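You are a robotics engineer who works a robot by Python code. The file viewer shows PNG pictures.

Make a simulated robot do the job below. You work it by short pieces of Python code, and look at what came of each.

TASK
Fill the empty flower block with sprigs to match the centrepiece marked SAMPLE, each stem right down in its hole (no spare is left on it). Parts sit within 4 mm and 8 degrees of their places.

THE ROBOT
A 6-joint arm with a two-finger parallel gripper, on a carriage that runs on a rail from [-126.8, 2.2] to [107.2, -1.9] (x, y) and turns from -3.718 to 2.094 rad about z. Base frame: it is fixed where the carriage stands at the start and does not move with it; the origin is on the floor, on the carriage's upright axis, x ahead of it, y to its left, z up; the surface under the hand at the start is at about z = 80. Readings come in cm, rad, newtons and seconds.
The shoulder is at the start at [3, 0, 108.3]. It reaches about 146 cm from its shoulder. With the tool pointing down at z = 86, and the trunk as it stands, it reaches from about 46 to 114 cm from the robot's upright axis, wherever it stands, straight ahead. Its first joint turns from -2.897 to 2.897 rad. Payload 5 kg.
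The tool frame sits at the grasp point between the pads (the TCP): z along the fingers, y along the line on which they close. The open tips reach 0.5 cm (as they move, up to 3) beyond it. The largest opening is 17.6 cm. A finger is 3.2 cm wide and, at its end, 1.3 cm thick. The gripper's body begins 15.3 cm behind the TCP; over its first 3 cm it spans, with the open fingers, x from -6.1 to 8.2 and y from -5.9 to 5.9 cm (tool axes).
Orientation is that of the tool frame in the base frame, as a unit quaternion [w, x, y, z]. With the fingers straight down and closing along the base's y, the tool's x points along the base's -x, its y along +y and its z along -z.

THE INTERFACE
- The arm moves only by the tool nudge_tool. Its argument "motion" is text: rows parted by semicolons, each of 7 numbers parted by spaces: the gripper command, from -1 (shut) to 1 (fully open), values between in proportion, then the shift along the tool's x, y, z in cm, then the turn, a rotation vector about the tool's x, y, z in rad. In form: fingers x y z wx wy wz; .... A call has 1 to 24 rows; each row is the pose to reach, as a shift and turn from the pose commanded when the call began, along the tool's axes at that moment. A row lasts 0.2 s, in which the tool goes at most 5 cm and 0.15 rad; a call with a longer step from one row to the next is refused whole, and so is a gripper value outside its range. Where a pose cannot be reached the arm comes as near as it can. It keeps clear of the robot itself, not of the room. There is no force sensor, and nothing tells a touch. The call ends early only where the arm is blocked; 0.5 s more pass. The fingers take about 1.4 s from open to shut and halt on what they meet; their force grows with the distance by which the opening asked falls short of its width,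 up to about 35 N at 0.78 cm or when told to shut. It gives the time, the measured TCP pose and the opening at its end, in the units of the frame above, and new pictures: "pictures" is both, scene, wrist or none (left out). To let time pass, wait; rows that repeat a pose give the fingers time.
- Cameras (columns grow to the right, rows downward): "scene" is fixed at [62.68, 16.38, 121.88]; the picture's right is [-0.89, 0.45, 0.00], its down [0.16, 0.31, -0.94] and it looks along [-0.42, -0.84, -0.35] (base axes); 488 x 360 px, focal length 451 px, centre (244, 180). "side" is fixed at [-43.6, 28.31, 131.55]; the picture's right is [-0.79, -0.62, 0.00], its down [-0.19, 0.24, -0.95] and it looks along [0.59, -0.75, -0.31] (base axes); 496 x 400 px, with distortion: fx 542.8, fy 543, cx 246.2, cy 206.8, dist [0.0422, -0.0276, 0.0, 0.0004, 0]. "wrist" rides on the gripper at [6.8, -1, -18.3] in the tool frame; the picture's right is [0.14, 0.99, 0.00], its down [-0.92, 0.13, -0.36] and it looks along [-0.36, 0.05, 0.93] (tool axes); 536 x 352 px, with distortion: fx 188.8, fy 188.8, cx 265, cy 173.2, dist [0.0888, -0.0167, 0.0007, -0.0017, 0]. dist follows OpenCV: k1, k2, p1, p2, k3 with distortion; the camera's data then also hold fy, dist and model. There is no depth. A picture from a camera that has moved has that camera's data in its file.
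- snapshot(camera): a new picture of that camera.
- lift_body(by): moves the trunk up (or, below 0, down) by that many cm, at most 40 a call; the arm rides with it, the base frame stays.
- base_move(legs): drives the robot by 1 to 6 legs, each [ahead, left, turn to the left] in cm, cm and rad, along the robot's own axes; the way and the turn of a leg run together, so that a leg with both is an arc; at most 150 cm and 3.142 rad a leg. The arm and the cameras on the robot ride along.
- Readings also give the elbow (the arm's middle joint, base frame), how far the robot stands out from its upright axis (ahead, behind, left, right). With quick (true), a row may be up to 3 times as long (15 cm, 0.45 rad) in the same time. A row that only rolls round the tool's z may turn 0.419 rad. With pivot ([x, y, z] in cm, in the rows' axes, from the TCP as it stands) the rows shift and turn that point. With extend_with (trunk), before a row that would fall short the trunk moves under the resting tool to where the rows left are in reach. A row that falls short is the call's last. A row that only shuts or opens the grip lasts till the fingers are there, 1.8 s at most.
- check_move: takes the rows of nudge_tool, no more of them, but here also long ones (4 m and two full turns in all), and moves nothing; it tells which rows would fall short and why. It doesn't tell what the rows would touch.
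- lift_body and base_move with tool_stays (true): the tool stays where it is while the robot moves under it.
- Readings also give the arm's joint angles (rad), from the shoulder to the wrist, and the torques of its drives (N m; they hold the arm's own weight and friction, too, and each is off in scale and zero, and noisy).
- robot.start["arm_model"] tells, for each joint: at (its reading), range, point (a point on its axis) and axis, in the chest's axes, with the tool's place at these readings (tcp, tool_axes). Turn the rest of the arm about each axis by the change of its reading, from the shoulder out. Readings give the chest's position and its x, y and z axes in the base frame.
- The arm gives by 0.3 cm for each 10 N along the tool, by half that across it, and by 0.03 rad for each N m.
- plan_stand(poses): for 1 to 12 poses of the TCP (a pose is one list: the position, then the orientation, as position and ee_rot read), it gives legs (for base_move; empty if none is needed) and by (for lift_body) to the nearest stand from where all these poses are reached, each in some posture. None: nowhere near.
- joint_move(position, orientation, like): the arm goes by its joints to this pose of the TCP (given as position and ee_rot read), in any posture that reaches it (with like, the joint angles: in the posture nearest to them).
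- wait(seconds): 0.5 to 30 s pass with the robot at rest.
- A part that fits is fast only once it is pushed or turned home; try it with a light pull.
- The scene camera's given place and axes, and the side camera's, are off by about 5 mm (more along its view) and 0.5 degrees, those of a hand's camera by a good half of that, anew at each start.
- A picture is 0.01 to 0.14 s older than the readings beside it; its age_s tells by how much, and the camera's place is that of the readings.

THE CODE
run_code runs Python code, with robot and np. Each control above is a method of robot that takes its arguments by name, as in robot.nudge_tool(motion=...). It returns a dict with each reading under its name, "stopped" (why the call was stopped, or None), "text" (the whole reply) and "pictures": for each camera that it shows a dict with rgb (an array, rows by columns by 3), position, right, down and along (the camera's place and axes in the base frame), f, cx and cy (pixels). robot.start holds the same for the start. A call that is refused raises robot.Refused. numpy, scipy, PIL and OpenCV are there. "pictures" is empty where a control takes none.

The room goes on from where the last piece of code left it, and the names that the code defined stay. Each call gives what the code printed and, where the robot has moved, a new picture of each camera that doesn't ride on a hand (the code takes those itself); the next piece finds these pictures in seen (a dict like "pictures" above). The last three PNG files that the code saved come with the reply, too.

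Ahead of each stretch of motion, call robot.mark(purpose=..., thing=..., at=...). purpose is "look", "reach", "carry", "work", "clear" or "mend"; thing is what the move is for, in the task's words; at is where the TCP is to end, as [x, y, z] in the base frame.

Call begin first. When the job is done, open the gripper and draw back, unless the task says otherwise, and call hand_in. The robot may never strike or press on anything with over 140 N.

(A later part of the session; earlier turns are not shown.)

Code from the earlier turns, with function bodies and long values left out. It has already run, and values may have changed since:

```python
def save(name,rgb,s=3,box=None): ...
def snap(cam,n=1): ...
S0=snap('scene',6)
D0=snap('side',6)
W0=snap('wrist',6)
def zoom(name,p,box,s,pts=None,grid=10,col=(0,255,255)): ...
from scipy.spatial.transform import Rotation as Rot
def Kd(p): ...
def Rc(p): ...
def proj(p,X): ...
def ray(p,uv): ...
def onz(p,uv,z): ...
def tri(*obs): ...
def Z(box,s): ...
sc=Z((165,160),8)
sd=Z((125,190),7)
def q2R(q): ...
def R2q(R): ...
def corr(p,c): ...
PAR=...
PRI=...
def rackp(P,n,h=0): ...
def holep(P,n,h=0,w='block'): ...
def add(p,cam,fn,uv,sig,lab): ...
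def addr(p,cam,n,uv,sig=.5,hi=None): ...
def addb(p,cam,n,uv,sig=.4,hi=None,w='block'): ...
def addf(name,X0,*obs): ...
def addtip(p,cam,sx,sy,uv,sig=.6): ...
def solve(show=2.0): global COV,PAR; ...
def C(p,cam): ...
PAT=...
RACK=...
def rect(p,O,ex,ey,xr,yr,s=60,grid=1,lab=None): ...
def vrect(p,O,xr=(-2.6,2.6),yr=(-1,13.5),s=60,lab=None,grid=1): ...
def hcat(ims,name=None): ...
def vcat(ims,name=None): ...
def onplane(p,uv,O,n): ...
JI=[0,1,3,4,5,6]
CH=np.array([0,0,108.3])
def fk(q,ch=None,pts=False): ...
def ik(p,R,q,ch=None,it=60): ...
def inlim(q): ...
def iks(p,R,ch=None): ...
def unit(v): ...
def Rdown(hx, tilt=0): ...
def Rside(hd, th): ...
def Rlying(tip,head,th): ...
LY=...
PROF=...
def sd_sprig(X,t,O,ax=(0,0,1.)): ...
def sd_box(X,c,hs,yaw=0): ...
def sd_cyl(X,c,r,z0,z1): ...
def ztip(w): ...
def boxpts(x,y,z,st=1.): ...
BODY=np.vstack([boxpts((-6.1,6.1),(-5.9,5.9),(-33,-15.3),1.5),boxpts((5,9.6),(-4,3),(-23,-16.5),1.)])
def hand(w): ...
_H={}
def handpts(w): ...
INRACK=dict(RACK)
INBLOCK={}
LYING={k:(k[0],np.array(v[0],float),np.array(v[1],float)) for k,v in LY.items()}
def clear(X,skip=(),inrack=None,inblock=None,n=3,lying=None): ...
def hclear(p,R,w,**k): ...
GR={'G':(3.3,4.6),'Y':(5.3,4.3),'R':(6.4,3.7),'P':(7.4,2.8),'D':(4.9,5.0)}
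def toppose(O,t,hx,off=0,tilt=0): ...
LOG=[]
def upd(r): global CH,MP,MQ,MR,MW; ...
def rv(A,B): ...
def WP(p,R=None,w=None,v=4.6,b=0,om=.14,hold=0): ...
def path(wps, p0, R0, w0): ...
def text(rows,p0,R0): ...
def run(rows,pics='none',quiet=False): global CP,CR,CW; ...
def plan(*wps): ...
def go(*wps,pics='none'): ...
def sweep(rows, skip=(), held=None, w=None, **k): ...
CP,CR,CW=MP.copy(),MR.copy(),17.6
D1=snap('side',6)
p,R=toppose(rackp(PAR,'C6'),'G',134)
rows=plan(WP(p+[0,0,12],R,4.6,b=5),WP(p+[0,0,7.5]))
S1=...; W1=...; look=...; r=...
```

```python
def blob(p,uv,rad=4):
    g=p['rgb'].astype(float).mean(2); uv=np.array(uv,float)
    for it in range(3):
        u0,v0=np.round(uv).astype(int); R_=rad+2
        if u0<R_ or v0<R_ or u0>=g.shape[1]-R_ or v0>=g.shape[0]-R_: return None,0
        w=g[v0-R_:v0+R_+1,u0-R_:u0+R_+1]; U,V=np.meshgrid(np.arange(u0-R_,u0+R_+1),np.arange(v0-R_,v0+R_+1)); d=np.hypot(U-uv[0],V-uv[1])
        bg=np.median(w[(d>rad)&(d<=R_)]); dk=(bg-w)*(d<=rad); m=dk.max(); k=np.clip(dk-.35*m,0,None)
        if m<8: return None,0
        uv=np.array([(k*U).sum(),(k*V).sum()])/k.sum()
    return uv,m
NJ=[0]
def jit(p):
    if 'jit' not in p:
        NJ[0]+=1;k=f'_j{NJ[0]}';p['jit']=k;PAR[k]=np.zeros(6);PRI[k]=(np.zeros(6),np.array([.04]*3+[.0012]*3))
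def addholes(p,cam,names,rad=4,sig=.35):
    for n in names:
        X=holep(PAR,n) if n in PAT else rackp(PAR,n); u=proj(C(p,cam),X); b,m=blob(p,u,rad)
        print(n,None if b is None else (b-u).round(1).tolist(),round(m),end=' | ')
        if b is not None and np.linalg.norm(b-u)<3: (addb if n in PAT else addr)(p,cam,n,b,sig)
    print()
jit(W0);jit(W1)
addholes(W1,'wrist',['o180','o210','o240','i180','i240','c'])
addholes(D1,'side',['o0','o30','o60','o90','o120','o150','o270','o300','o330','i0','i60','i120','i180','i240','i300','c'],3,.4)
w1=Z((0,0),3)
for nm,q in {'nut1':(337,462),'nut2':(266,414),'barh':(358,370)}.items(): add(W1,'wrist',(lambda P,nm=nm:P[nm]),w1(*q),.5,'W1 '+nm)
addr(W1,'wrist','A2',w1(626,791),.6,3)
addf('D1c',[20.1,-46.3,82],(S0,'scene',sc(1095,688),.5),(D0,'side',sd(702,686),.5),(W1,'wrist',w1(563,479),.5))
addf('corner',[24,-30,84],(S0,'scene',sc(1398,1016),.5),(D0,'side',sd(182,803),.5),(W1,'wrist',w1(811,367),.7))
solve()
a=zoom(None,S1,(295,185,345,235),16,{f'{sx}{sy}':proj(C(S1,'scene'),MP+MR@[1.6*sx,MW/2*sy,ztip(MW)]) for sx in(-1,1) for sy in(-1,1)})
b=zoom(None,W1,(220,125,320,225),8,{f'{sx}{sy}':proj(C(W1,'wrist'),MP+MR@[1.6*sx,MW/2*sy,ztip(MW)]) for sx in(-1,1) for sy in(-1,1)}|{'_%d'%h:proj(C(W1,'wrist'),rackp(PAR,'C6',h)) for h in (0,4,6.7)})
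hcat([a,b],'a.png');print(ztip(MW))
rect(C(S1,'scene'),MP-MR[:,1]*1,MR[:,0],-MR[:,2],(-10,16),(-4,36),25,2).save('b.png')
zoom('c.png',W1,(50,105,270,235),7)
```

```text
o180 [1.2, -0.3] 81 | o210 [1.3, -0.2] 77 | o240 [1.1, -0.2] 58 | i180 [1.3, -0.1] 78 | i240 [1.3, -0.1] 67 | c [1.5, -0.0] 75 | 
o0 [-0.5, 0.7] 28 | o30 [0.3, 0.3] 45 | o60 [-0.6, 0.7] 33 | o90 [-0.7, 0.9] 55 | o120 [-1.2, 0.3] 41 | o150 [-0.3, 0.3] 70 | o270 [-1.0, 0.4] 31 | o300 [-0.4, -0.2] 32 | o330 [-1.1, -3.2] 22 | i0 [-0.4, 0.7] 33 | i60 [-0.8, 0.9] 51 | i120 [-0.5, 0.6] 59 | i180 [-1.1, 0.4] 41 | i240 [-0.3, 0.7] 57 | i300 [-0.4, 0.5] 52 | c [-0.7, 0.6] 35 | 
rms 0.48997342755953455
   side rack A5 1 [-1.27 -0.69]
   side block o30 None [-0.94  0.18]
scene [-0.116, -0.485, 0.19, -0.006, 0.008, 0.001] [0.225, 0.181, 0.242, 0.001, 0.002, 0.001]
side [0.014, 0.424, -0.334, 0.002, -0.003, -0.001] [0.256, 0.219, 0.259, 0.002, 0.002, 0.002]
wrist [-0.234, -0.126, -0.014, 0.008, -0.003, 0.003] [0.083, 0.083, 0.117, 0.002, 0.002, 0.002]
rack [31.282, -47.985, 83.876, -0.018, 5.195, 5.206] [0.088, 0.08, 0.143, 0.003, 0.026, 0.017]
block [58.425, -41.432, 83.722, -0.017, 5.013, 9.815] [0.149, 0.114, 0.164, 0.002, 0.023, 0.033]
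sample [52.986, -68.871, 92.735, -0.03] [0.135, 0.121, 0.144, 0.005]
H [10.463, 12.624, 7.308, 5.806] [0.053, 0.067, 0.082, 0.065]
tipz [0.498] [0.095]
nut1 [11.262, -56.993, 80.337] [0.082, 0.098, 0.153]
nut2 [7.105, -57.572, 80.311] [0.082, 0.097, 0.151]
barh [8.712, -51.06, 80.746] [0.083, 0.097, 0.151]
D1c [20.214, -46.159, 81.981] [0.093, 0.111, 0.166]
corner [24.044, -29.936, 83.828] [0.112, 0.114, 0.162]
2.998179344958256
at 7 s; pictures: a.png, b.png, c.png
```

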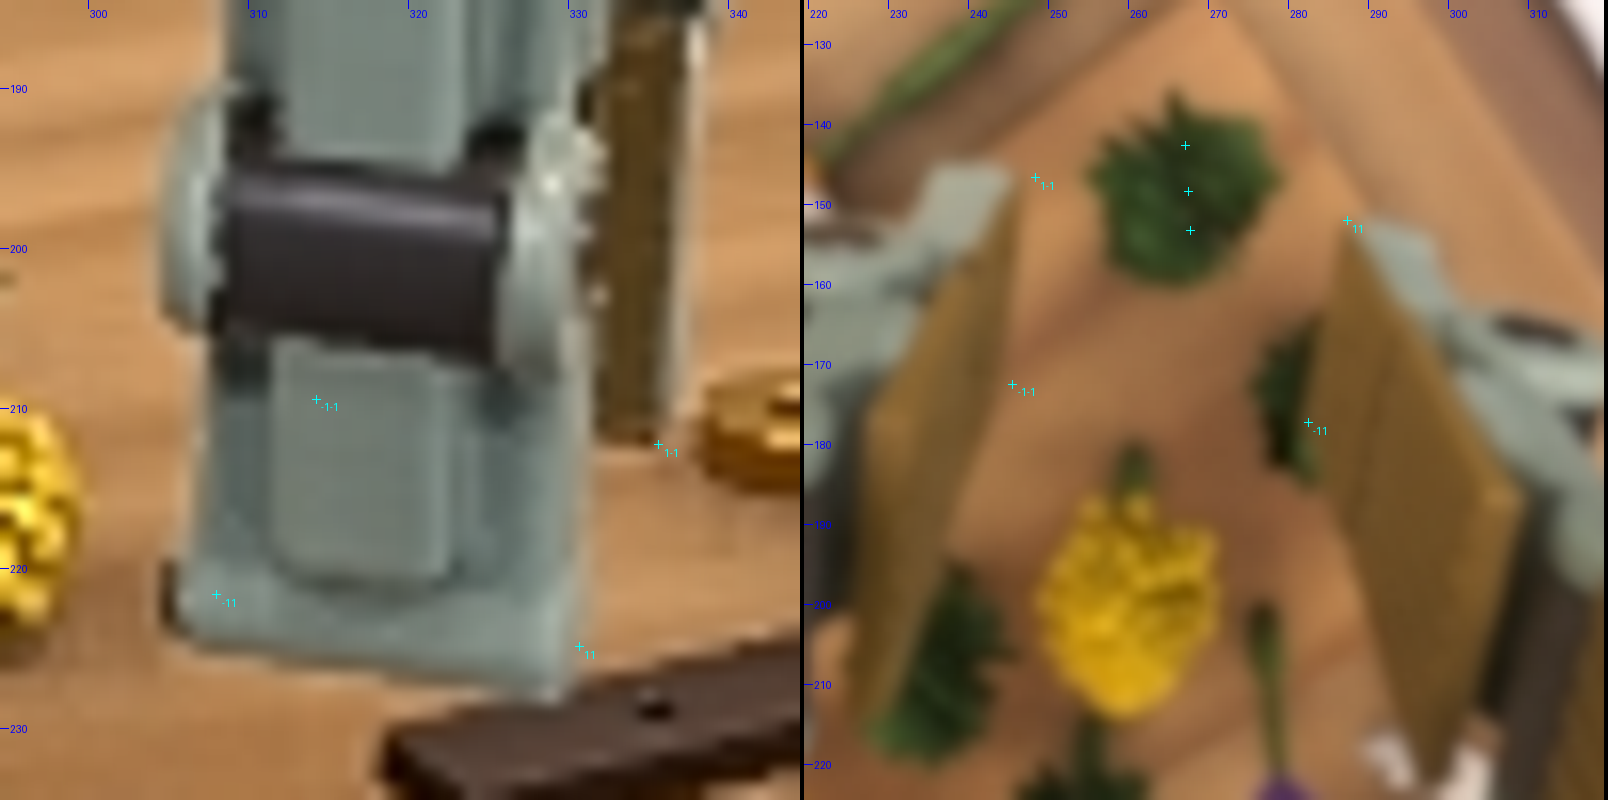

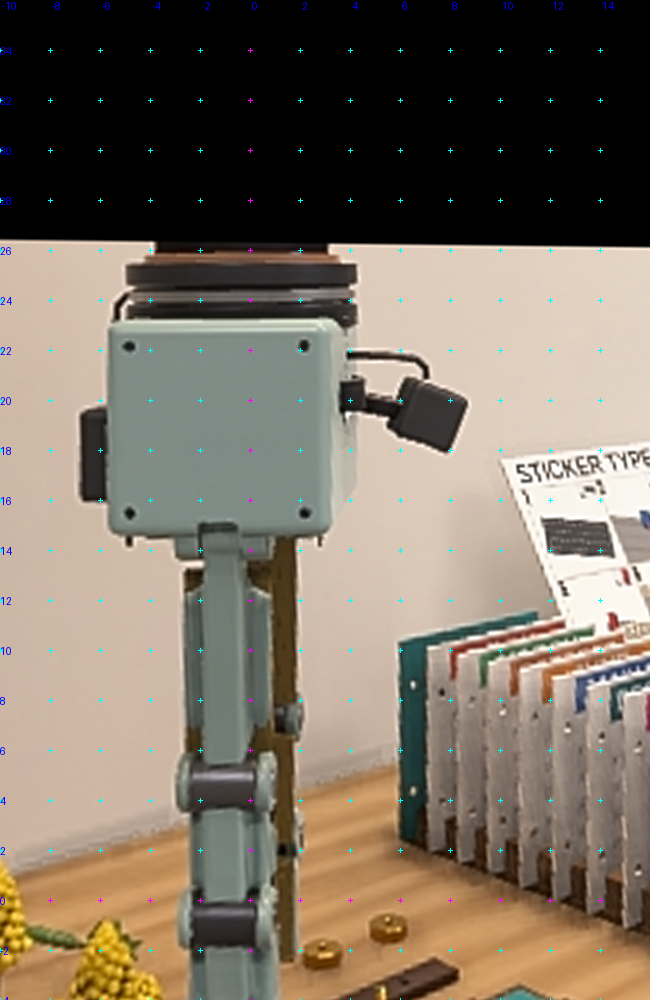

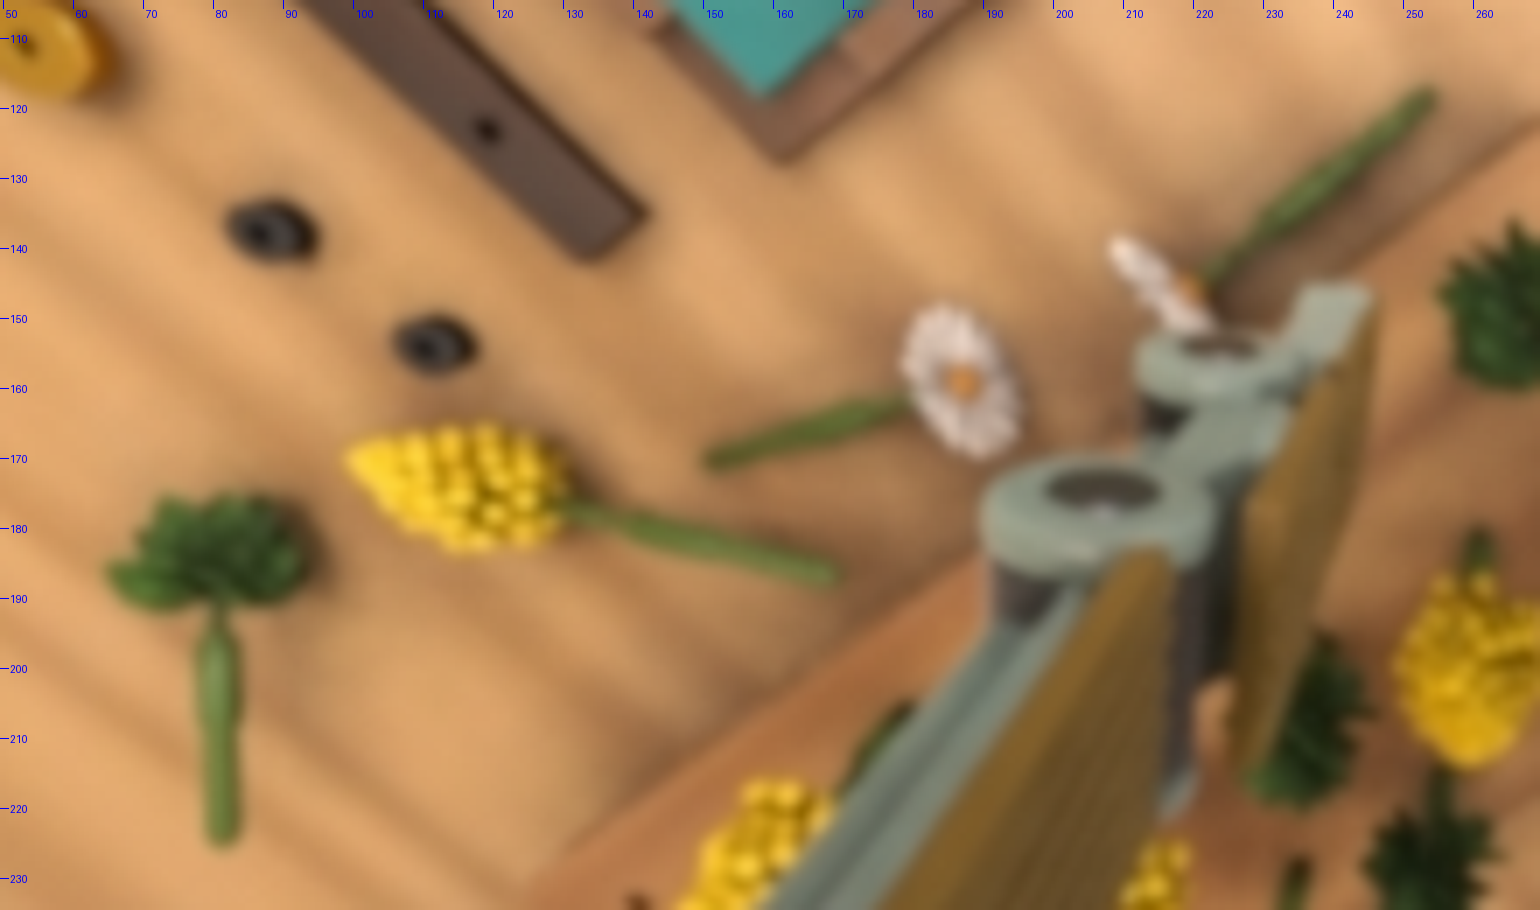

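```python
p,R=toppose(rackp(PAR,'C6'),'G',134)
rows=plan(WP(p,R,v=3,hold=1),WP(p,w=2.2,hold=1))
sweep(rows,skip=('C6',),w=4.6)
r=run(rows)
W2,S2=look(3,('wrist','scene'))
def views(W,S,O,name='a.png',top=11,extra=()):
    O=np.array(O);Wc=C(W,'wrist');Sc=C(S,'scene');u=proj(Wc,O+[0,0,3]).astype(int)
    a=zoom(None,W,(u[0]-40,u[1]-40,u[0]+40,u[1]+45),9,{'_%d'%h:proj(Wc,O+[0,0,h]) for h in (0,2.7,6)})
    return hcat([a,vrect(Sc,O,(-4,4),(-1.5,top),60),*extra],name)
views(W2,S2,rackp(PAR,'C6'))
```

```text
5 rows; clear [('B6', 0.28), ('rack', 3.28), ('B5', 4.43), ('C4', 4.74)] joint margin 0.26 step 0.05 q end [ 0.65  0.44  2.3  -0.    0.4   0.16]
t=9.3 rows=5 at [ 26.33 -32.43  90.35] err [-0.04 -0.15  0.2 ] rot err [0.001, -0.003, -0.007] w 3.85
at 9 s; pictures: scene, side, a.png
```

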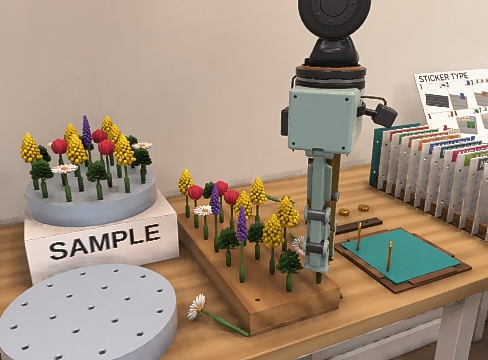

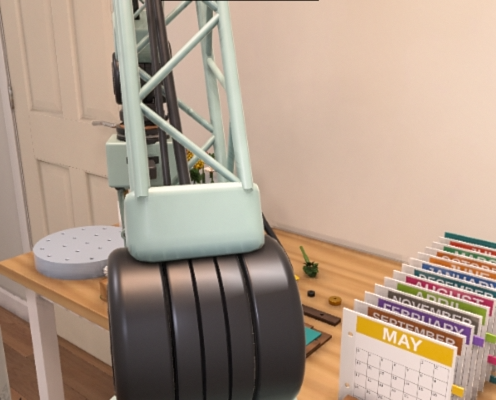

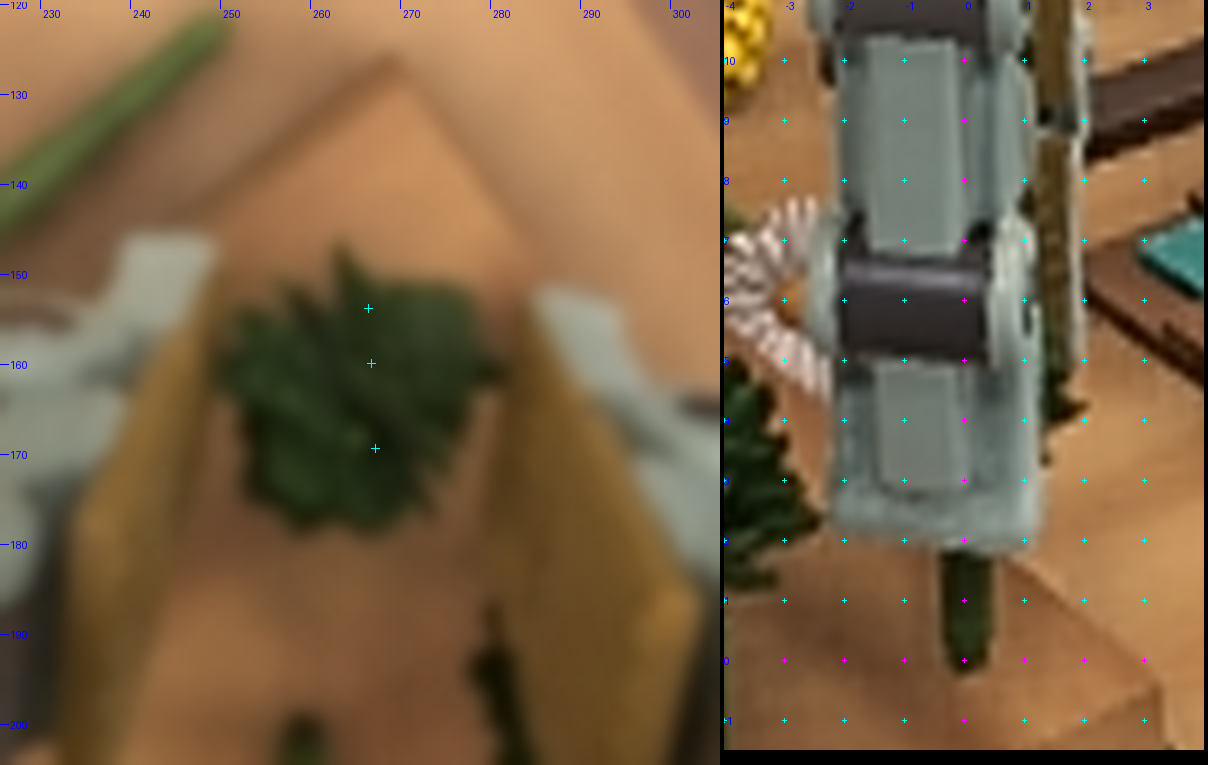

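```python
def sprigpts(t):
    P=np.array(PROF[t],float);out=[]
    for a,b in zip(P[:-1],P[1:]):
        for f in np.linspace(0,1,max(2,int(np.linalg.norm(b-a)/.5)),endpoint=False):
            r_,h=a+f*(b-a); out+=[(r_*np.cos(x),r_*np.sin(x),h) for x in np.arange(0,6.28,.785)]
    return np.array(out)
def sethold(t,O,ax=(0,0,1.),tool=False):
    global HO,HA,HT
    HT=t; HO=np.array(O,float) if tool else MR.T@(np.array(O)-MP); HA=unit(ax) if tool else MR.T@unit(ax)
def heldpts():
    Rm=Rot.align_vectors([HA],[[0,0,1.]])[0].as_matrix(); return sprigpts(HT)@Rm.T+HO
def placepose(n,R,h=0,upright=True):
    # TCP pose that puts the held sprig's shoulder h above hole n
    if upright:
        a=R@HA; c=np.cross(a,[0,0,1.]); R=Rot.from_rotvec(c/max(np.linalg.norm(c),1e-9)*np.arcsin(min(1,np.linalg.norm(c)))).as_matrix()@R
    return holep(PAR,n,h)-R@HO,R
sethold('G',rackp(PAR,'C6')); print(HO,HA); del INRACK['C6']
ph,Rh=placepose('o210',Rdown(130),4.2)
UP=np.array([0,0,1.])
rows=plan(WP(CP+4*UP,v=2,b=1),WP(CP+18.5*UP,b=6),WP([ph[0],ph[1],CP[2]+18.5],Rh,b=7),WP(ph,v=4))
sweep(rows[3:],held=heldpts(),w=3.85)
robot.mark(purpose='carry',thing='green sprig',at=placepose('o210',Rh)[0].tolist())
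r=run(rows)
W3,S3,D3=look(3)
views(W3,S3,holep(PAR,'o210'))
zoom('b.png',W3,(130,60,420,300),5,{'_'+n:proj(C(W3,'wrist'),holep(PAR,n)) for n in PAT})
```

```text
[0.09 0.12 6.47] [-0.  0. -1.]
12 rows; clear [('held-block', 1.2), ('held-rack', 2.08), ('B6', 2.35), ('held-A5', 2.78), ('held-B6', 3.02)] joint margin 0.34 step 0.23 q end [0.61 0.67 1.65 0.   0.82 0.26]
t=12.8 rows=15 at [ 49.74 -46.48  94.34] err [-0.05 -0.14 -0.06] rot err [0.006, -0.001, 0.004] w 3.85
at 13 s; pictures: scene, side, a.png, b.png
```

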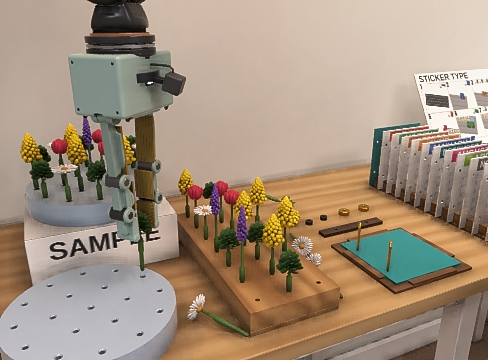

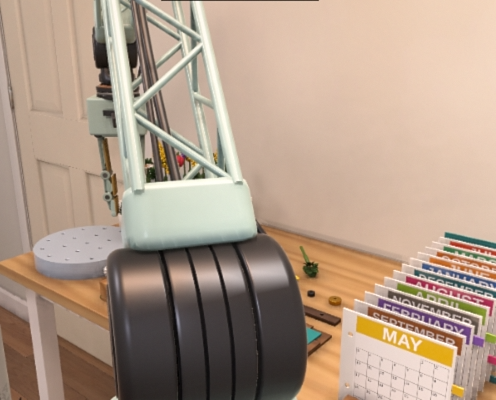

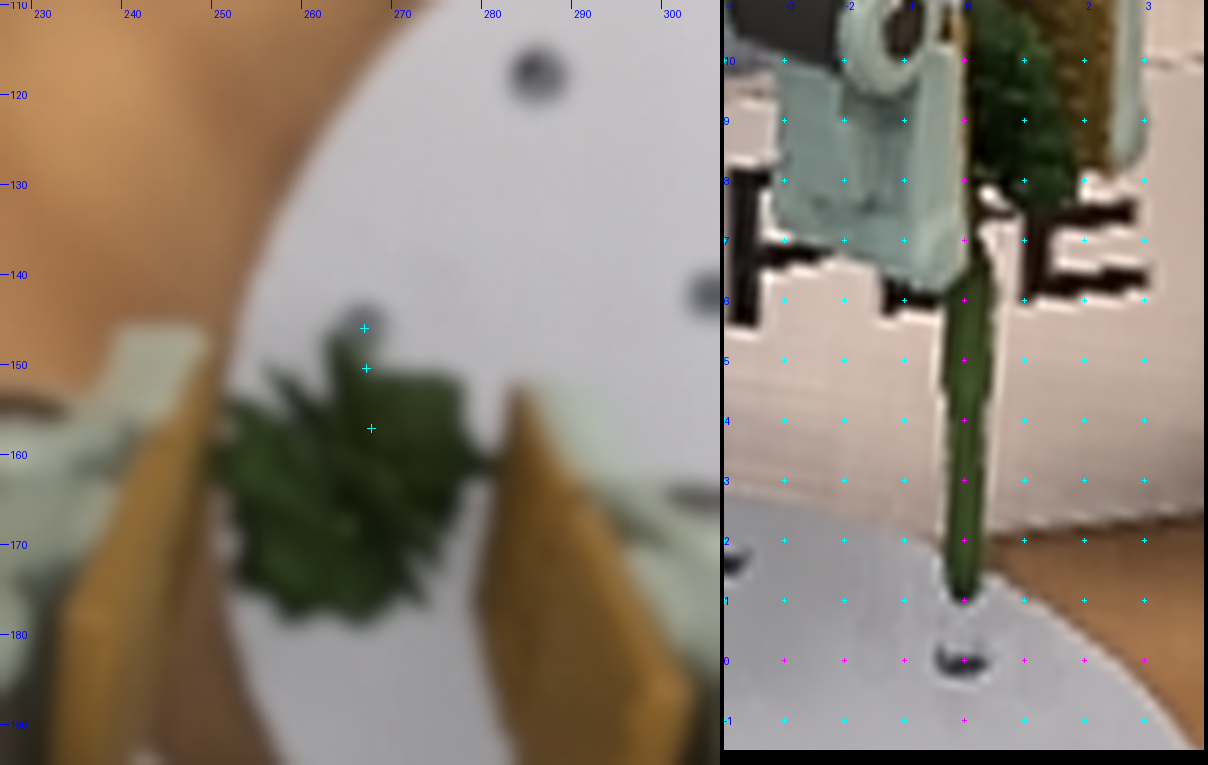

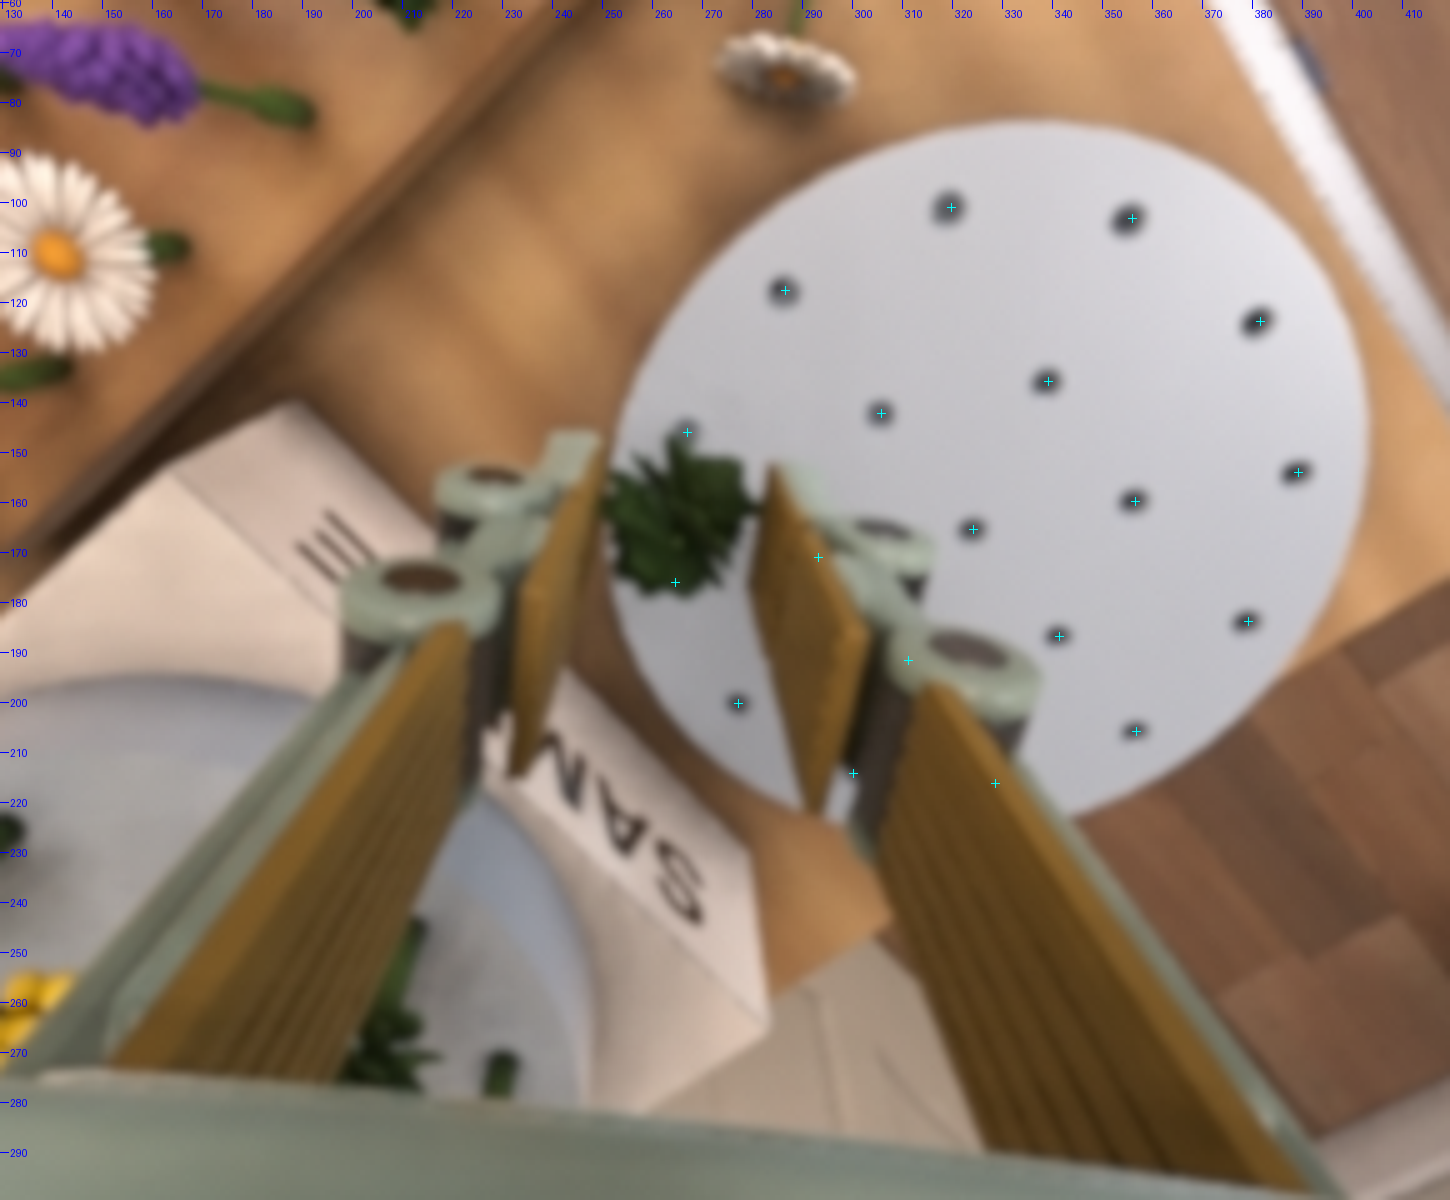

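```python
jit(W3)
addholes(W3,'wrist',['o180','o150','o120','o90','o60','o30','o0','i180','i120','i60','i0','c','o270'],5,.3)
addholes(S3,'scene',[],4)
w3=Z((130,60),5)
addr(W3,'wrist','A2',w3(57,256),.8,3)
u=proj(C(S3,'scene'),rackp(PAR,'C6'));b,m=blob(S3,u,3);print(b-u,m);addr(S3,'scene','C6',b,.3)
solve()
def heldline(hs=(-3,-1.5,0,2.7)): return np.array([MP+MR@(HO+h*HA) for h in hs])
def tipview(S,W,n,name='a.png',D=None):
    L_=heldline(); ims=[]
    for p,cam,s,hw in [(S,'scene',14,22),(W,'wrist',14,22)]+([(D,'side',14,16)] if D is not None else []):
        pc=C(p,cam);uv=proj(pc,L_);u=uv[0].astype(int)
        pts={'_%d'%i:q for i,q in enumerate(uv)}; pts['hole']=proj(pc,holep(PAR,n))
        ims.append(zoom(None,p,(u[0]-hw,u[1]-38,u[0]+hw,u[1]+16) if cam!='wrist' else (u[0]-hw,u[1]-18,u[0]+hw,u[1]+36),s,pts))
    print('tip - hole',L_[0]-holep(PAR,n)); return hcat(ims,name)
tipview(S3,W3,'o210')
```

```text
o180 [-0.5, 0.1] 114 | o150 [-0.5, 0.3] 113 | o120 [-0.8, 0.4] 140 | o90 [-0.8, 0.3] 159 | o60 [-0.6, 0.1] 140 | o30 [-0.4, -0.0] 124 | o0 [-0.3, -0.0] 103 | i180 [-0.1, 0.0] 99 | i120 [-0.4, 0.1] 127 | i60 [-0.4, -0.1] 128 | i0 [-0.3, -0.1] 112 | c [-0.3, 0.0] 110 | o270 [-0.0, 0.0] 85 | 

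[ 0.27 -0.07] 119.0
rms 0.48130143243979434
   side rack A5 1 [-1.32 -0.73]
   side block o30 None [-0.95  0.15]
scene [-0.123, -0.407, 0.14, -0.007, 0.008, 0.001] [0.179, 0.168, 0.184, 0.001, 0.002, 0.001]
side [-0.014, 0.447, -0.401, 0.002, -0.003, -0.001] [0.238, 0.216, 0.214, 0.002, 0.002, 0.001]
wrist [-0.232, -0.084, -0.047, 0.006, -0.003, 0.002] [0.078, 0.074, 0.112, 0.002, 0.002, 0.002]
rack [31.27, -47.975, 83.822, -0.018, 5.211, 5.212] [0.064, 0.068, 0.128, 0.002, 0.021, 0.015]
block [58.436, -41.439, 83.632, -0.017, 5.019, 9.825] [0.1, 0.088, 0.145, 0.002, 0.019, 0.027]
sample [53.002, -68.89, 92.672, -0.029] [0.098, 0.1, 0.132, 0.005]
H [10.469, 12.629, 7.311, 5.791] [0.049, 0.063, 0.081, 0.063]
tipz [0.499] [0.095]
nut1 [11.221, -56.994, 80.296] [0.073, 0.095, 0.141]
nut2 [7.058, -57.57, 80.277] [0.073, 0.095, 0.14]
barh [8.667, -51.055, 80.71] [0.074, 0.094, 0.139]
D1c [20.184, -46.159, 81.926] [0.084, 0.108, 0.154]
corner [24.024, -29.919, 83.77] [0.1, 0.105, 0.149]
tip - hole [-0.05 -0.06  1.24]
at 13 s; pictures: a.png
```

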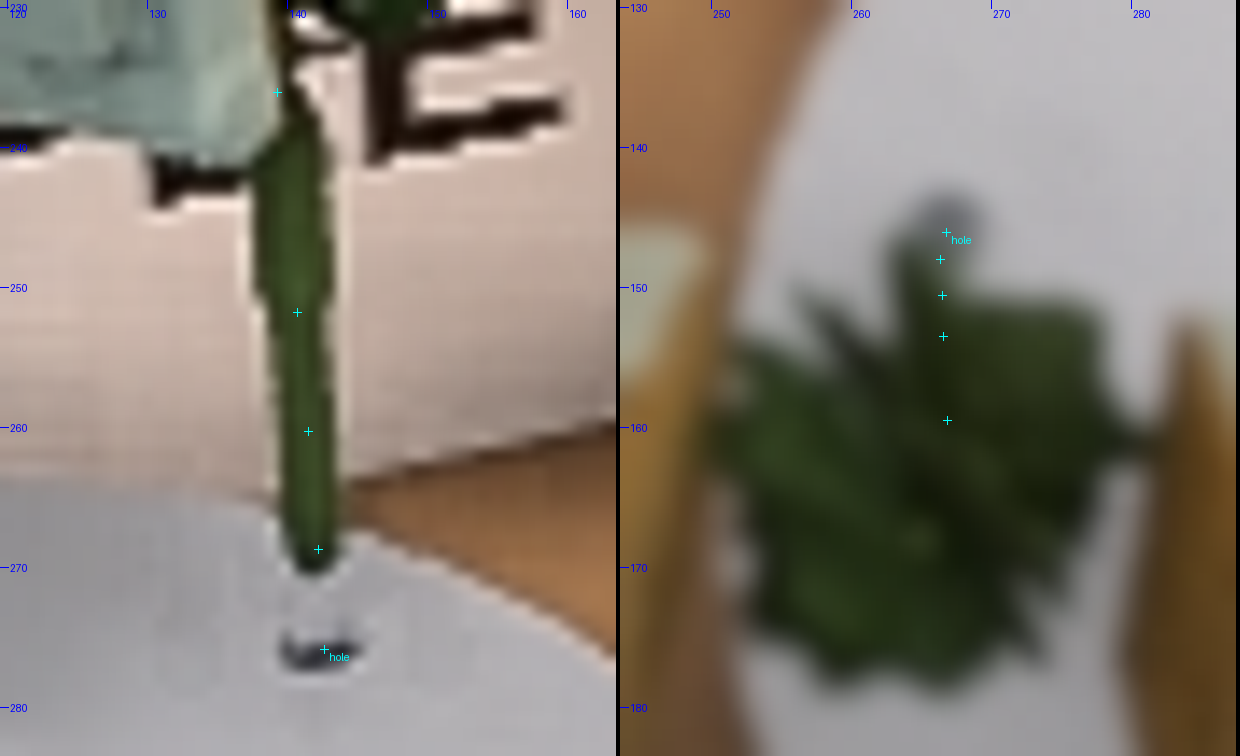

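```python
HO=HO+[0,0,.054]
def state(n):
    O=MP+MR@HO; a=MR@HA; print('  shoulder - hole',O-holep(PAR,n),'tilt %.1f deg'%np.degrees(np.arccos(a[2])),'torques',LOG[-1]['joint torques'])
state('o210')
d=holep(PAR,'o210')-heldline()[0]; d[2]=0
pin=CP+d; zoff=(MP+MR@HO)[2]-holep(PAR,'o210')[2]
robot.mark(purpose='work',thing='green sprig',at=(pin-zoff*UP).tolist())
r=go(WP(pin-.8*UP,v=1),WP(pin-(zoff+.3)*UP,v=.9,hold=1))
state('o210')
W4,S4=look(3,('wrist','scene'))
views(W4,S4,holep(PAR,'o210'),extra=[vrect(C(S0,'scene'),holep(PAR,'o90',0,'sample'),(-3,3),(-1.5,11))])
```

```text
shoulder - hole [-0.05 -0.08  4.18] tilt 0.4 deg torques [0.32, -66.84, -4.72, -21.89, -0.56, 0.05, -0.33]
t=14.2 rows=5 at [ 49.87 -46.46  90.33] err [ 0.02 -0.17  0.42] rot err [0.007, 0.001, 0.004] w 3.85
  shoulder - hole [ 0.06 -0.05  0.17] tilt 0.4 deg torques [0.53, -59.59, -4.14, -17.21, -0.71, -0.3, -0.29]
at 14 s; pictures: scene, side, a.png
```

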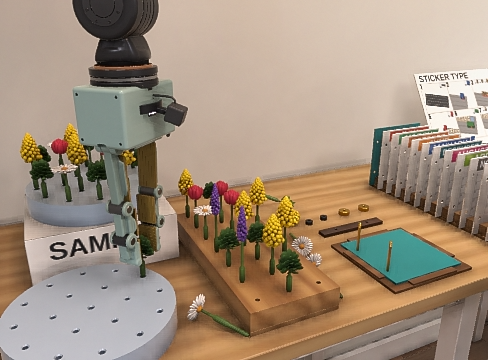

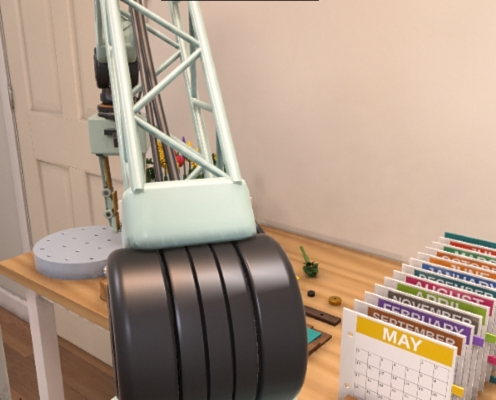

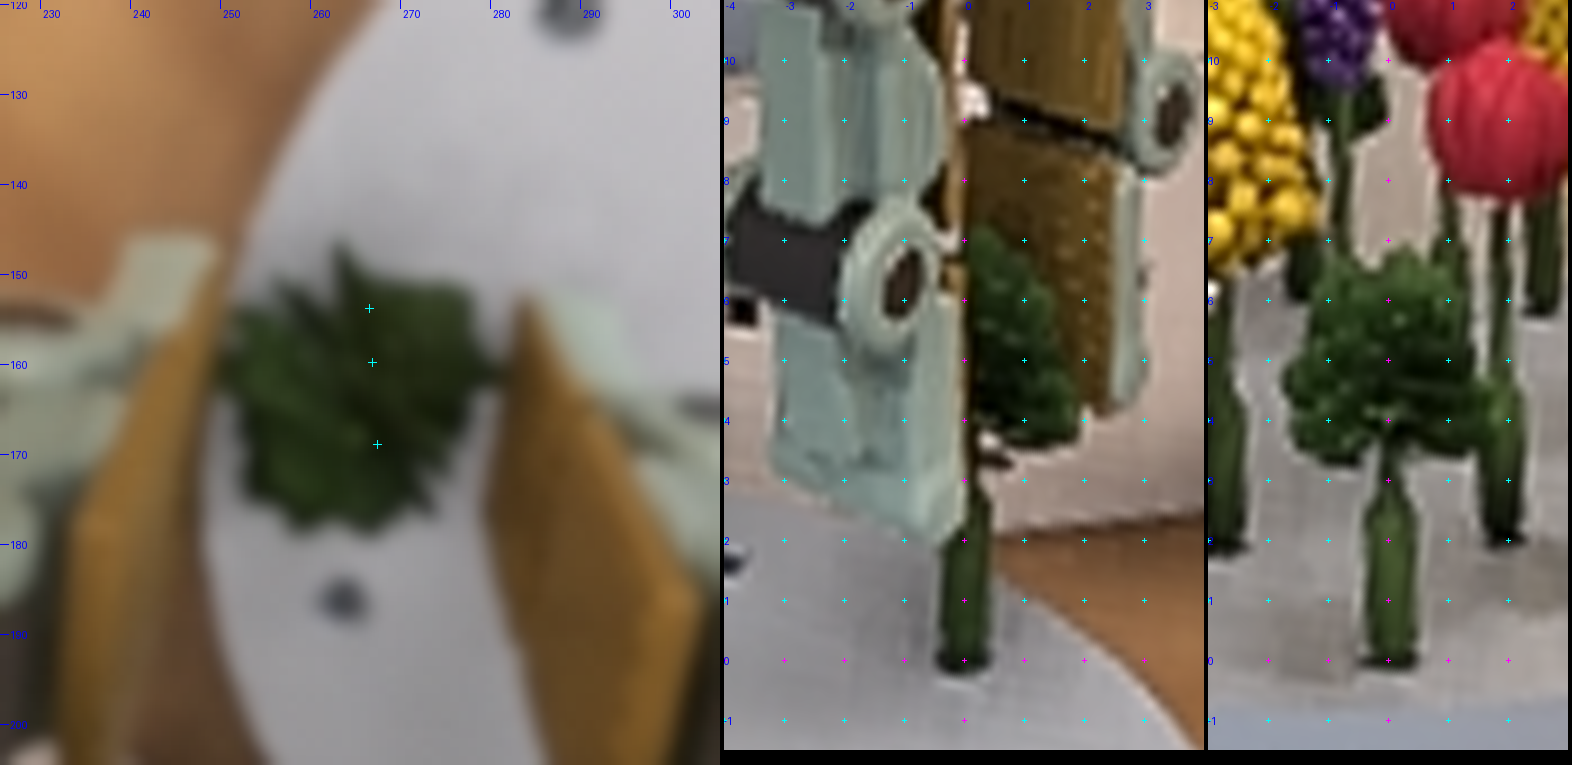

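```python
r=go(WP(CP-.35*UP,v=.5,hold=1)); state('o210')
W5,S5=look(3,('wrist','scene'))
zc=MP[2]
r=go(WP([CP[0],CP[1],zc+.25],v=.6,hold=1)); state('o210')
W6,S6=look(3,('wrist','scene'))
hcat([views(W5,S5,holep(PAR,'o210'),None,8),vrect(C(S6,'scene'),holep(PAR,'o210'),(-3,3),(-1.5,8))],'a.png')
```

```text
t=14.6 rows=1 at [ 49.87 -46.45  90.32] err [ 0.02 -0.16  0.76] rot err [0.004, 0.003, 0.001] w 3.85
  shoulder - hole [ 0.05 -0.07  0.16] tilt 0.3 deg torques [-1.07, -52.08, -4.8, -14.1, -0.39, -0.67, -0.39]
t=15.4 rows=2 at [ 49.9  -46.26  90.6 ] err [0.05 0.03 0.03] rot err [0.004, 0.003, 0.005] w 3.85
  shoulder - hole [0.08 0.12 0.44] tilt 0.3 deg torques [0.74, -69.56, -4.51, -20.56, -0.51, -0.21, -0.37]
at 15 s; pictures: scene, side, a.png
```

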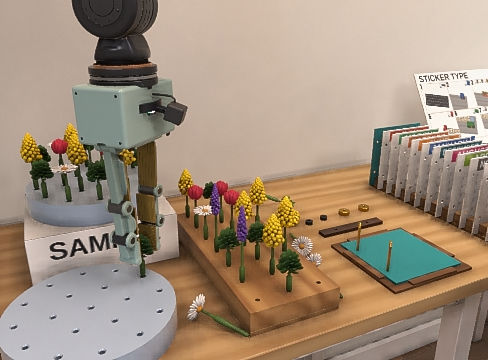

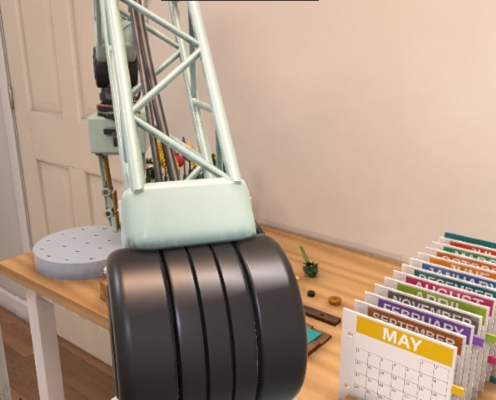

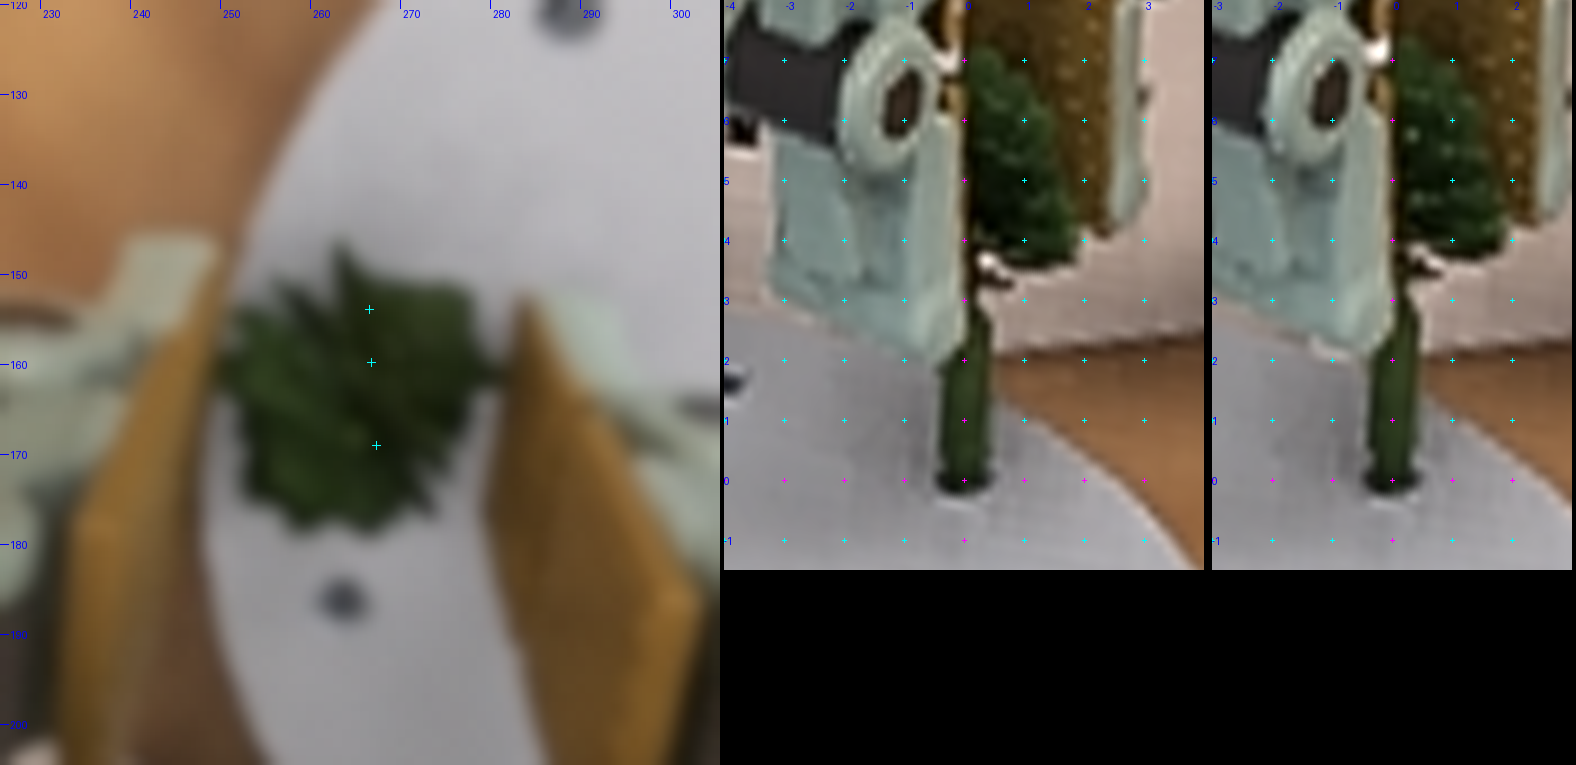

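```python
SEAT=.16
def arc(p0,R0,p1,R1,w=None,held=None,wcl=4.5,skip0=(),up0=4.,dn1=4.,vend=3.,margin=1.6,b=6,v0=2.2):
    # lowest rounded up-over-down path whose free part keeps the margin
    z0=max(p0[2]+up0+2,p1[2]+dn1+2)
    for zt in np.arange(z0,z0+22,1.):
        a=np.r_[p0[:2],zt];c=np.r_[p1[:2],zt]
        b0=min(b,zt-p0[2]-up0);b1=min(b,zt-p1[2]-dn1)
        wps=[WP(p0+up0*UP,R0,v=v0),WP(a,R0,b=b0),WP(c,R1,w,b=b1),WP(p1+dn1*UP,R1),WP(p1,R1,v=vend)]
        dense=path([dict(x,v=1.5,om=.05) for x in wps],p0,R0,wcl); ok=True
        for p,R,_ in dense:
            off=min(np.linalg.norm(p[:2]-p0[:2]),np.linalg.norm(p[:2]-p1[:2]))
            if off<.05: continue
            X=handpts(wcl) if held is None else np.vstack([handpts(wcl),held])
            if clear(X@R.T+p,n=1)[0][1]<min(margin,.25+off*.8): ok=False;break
        if ok: return wps
    raise RuntimeError('no arc')
GR['Y']=(5.2,4.5);GR['G']=(3.2,4.7)
def fetch(n,hx,off=0,prev=None,wopen=None,pre=(),dry=False):
    # let go of the seated sprig, go over to rack sprig n, close on its head
    t=INRACK[n]; p,R=toppose(rackp(PAR,n),t,hx,off)
    p0=pre[-1]['p'] if pre else CP
    wps=list(pre)+([WP(p0,w=wopen,hold=1)] if wopen else [])
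    wps+=arc(p0,CR,p,R,GR[t][1],wcl=max(GR[t][1],wopen or 0),v0=3); wps[-1]['hold']=1
    rows=plan(*wps); sweep(rows,skip=(n,prev)); rows+=[(p,R,WID[t]-1.3)]
    if dry: return rows
    k=len(path(list(pre),CP,CR,CW)) if pre else 0
    robot.mark(purpose='reach',thing=NAME[t]+' sprig in the rack',at=p.tolist())
    run(rows); sethold(t,rackp(PAR,n)); del INRACK[n]; print('held',HO,HA)
    global WG,SG
    WG,SG=look(3,('wrist','scene'))
WID={'G':3.5,'Y':3.2,'R':2.6,'P':1.5,'D':3.9};NAME={'G':'green','Y':'yellow','R':'red','P':'purple','D':'daisy'}
INBLOCK['o210']='G'
pseat=np.r_[CP[:2],zc-.15]
robot.mark(purpose='work',thing='green sprig',at=pseat.tolist())
go(WP(pseat,v=.6,hold=1)); state('o210')
def release(n,w):
    robot.mark(purpose='clear',thing=NAME[HT]+' sprig',at=CP.tolist())
    INBLOCK[n]=HT; return run([(CP,CR,w)])
release('o210',4.8)
fetch('C4',134,prev='o210')
views(WG,SG,rackp(PAR,'C4'),extra=[vrect(C(SG,'scene'),holep(PAR,'o210',SEAT),(-3,3),(-1.5,11))])
```

```text
t=15.8 rows=1 at [ 49.85 -46.31  90.19] err [ 0.   -0.02  0.02] rot err [0.005, 0.002, 0.001] w 3.85
  shoulder - hole [0.04 0.09 0.03] tilt 0.3 deg torques [-1.69, -65.94, -4.41, -18.41, -0.34, -0.41, -0.32]
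t=16.6 rows=1 at [ 49.93 -46.18  90.21] err [0.08 0.11 0.04] rot err [0.001, 0.006, 0.004] w 4.79
11 rows; clear [('B4', 0.61), ('B5', 1.38), ('A3', 1.68), ('A5', 3.07), ('B3', 3.84)] joint margin 0.42 step 0.10 q end [ 0.79  0.48  2.15 -0.    0.52  0.02]
t=19.9 rows=12 at [ 25.92 -42.62  91.94] err [-0.23  0.05 -0.06] rot err [0.0, 0.0, -0.001] w 3.63
held [-0.2   0.13  8.12] [ 0.  0. -1.]
at 20 s; pictures: scene, side, a.png
```

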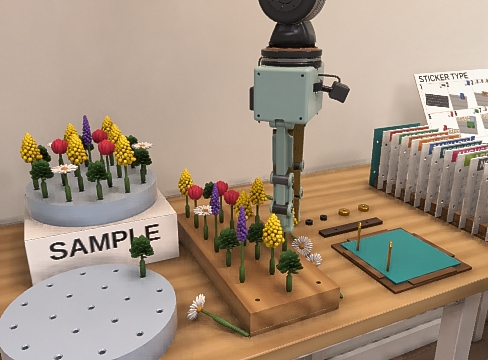

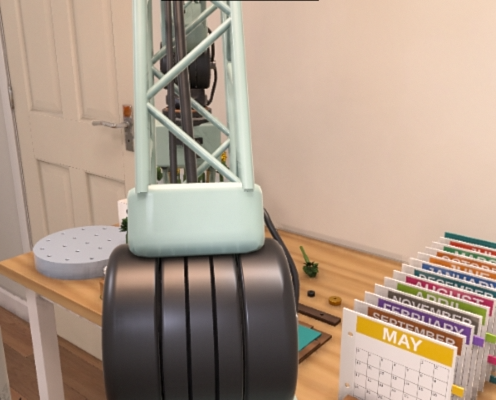

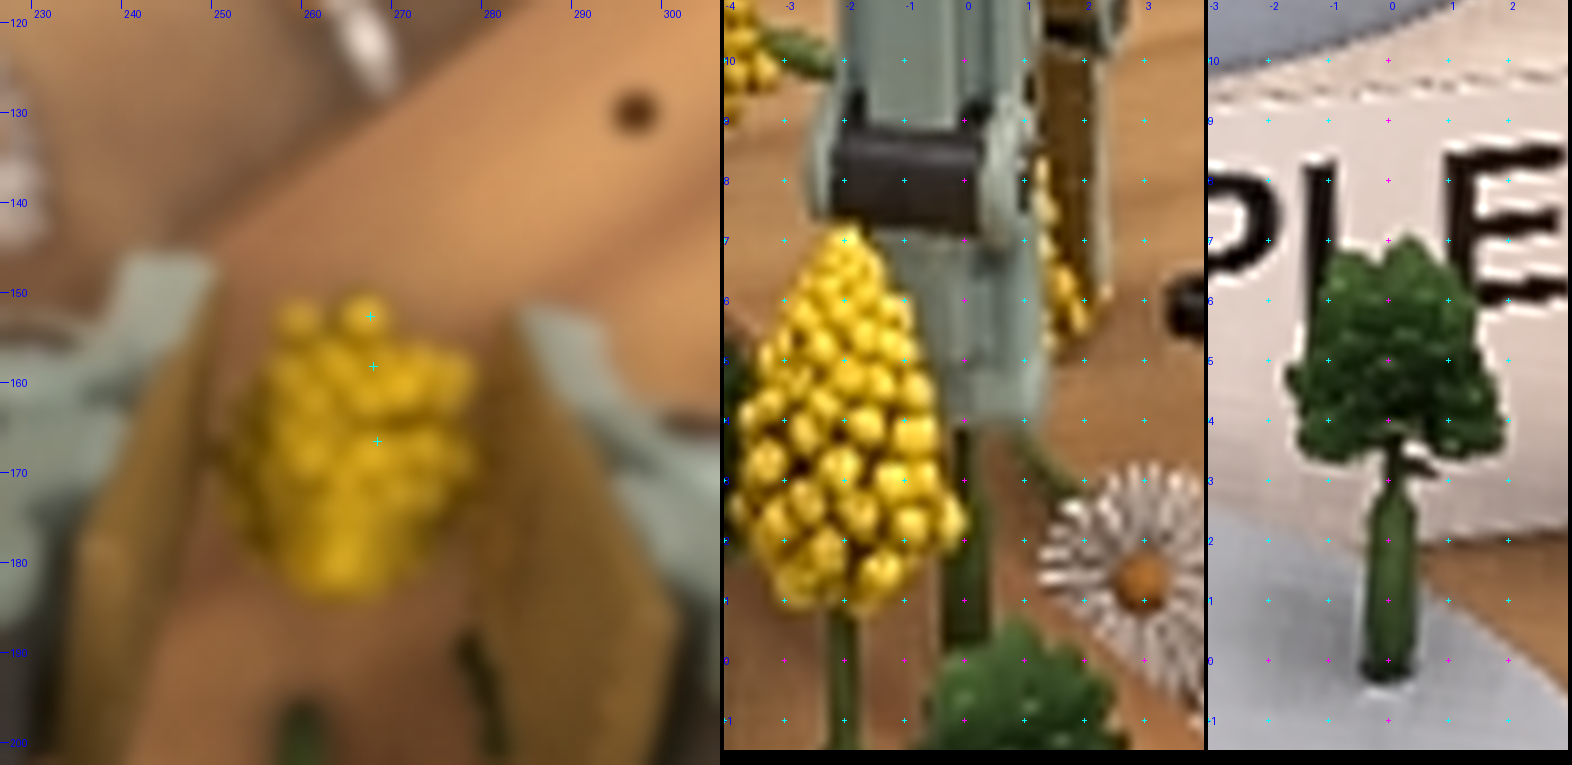

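```python
def carry(n,hx,h=4.2,D=False,dry=False,up0=4.):
    global WH,SH,DH
    ph,Rh=placepose(n,Rdown(hx),h)
    wps=arc(CP,CR,ph,Rh,held=heldpts(),wcl=MW,dn1=1.5,vend=3,up0=up0)
    rows=plan(*wps); sweep([x for x in rows if x[0][2]>CP[2]+3.3 or np.linalg.norm(x[0][:2]-CP[:2])>1] if 0 else rows,held=heldpts(),w=MW,skip=('rack',))
    print('at the seat',hclear(*placepose(n,Rdown(hx),SEAT),MW+.9))
    if dry: return
    robot.mark(purpose='carry',thing=NAME[HT]+' sprig',at=placepose(n,Rh,SEAT)[0].tolist())
    run(rows); WH,SH,DH=look(4)
    a=tipview(SH,WH,n,None,DH if D else None)
    u=proj(C(WG,'wrist'),WG['tcp']+WG['R']@(HO-3*HA)).astype(int)
    b=zoom(None,WG,(u[0]-22,u[1]-18,u[0]+22,u[1]+36),7)
    hcat([a,b],'a.png')
carry('o240',140)
```

```text
12 rows; clear [('B4', 0.97), ('held-block', 1.2), ('held-table', 1.7), ('held-A3', 1.7), ('B5', 2.13)] joint margin 0.43 step 0.11 q end [ 0.62  0.72  1.51 -0.    0.92  0.08]
at the seat [('o210', 2.11), ('sample', 2.61), ('ped', 2.76)]
t=22.8 rows=12 at [ 53.29 -50.01  95.7 ] err [ 0.15 -0.17 -0.25] rot err [-0.003, -0.003, 0.0] w 3.63
tip - hole [ 0.18 -0.21  0.95]
at 23 s; pictures: scene, side, a.png
```

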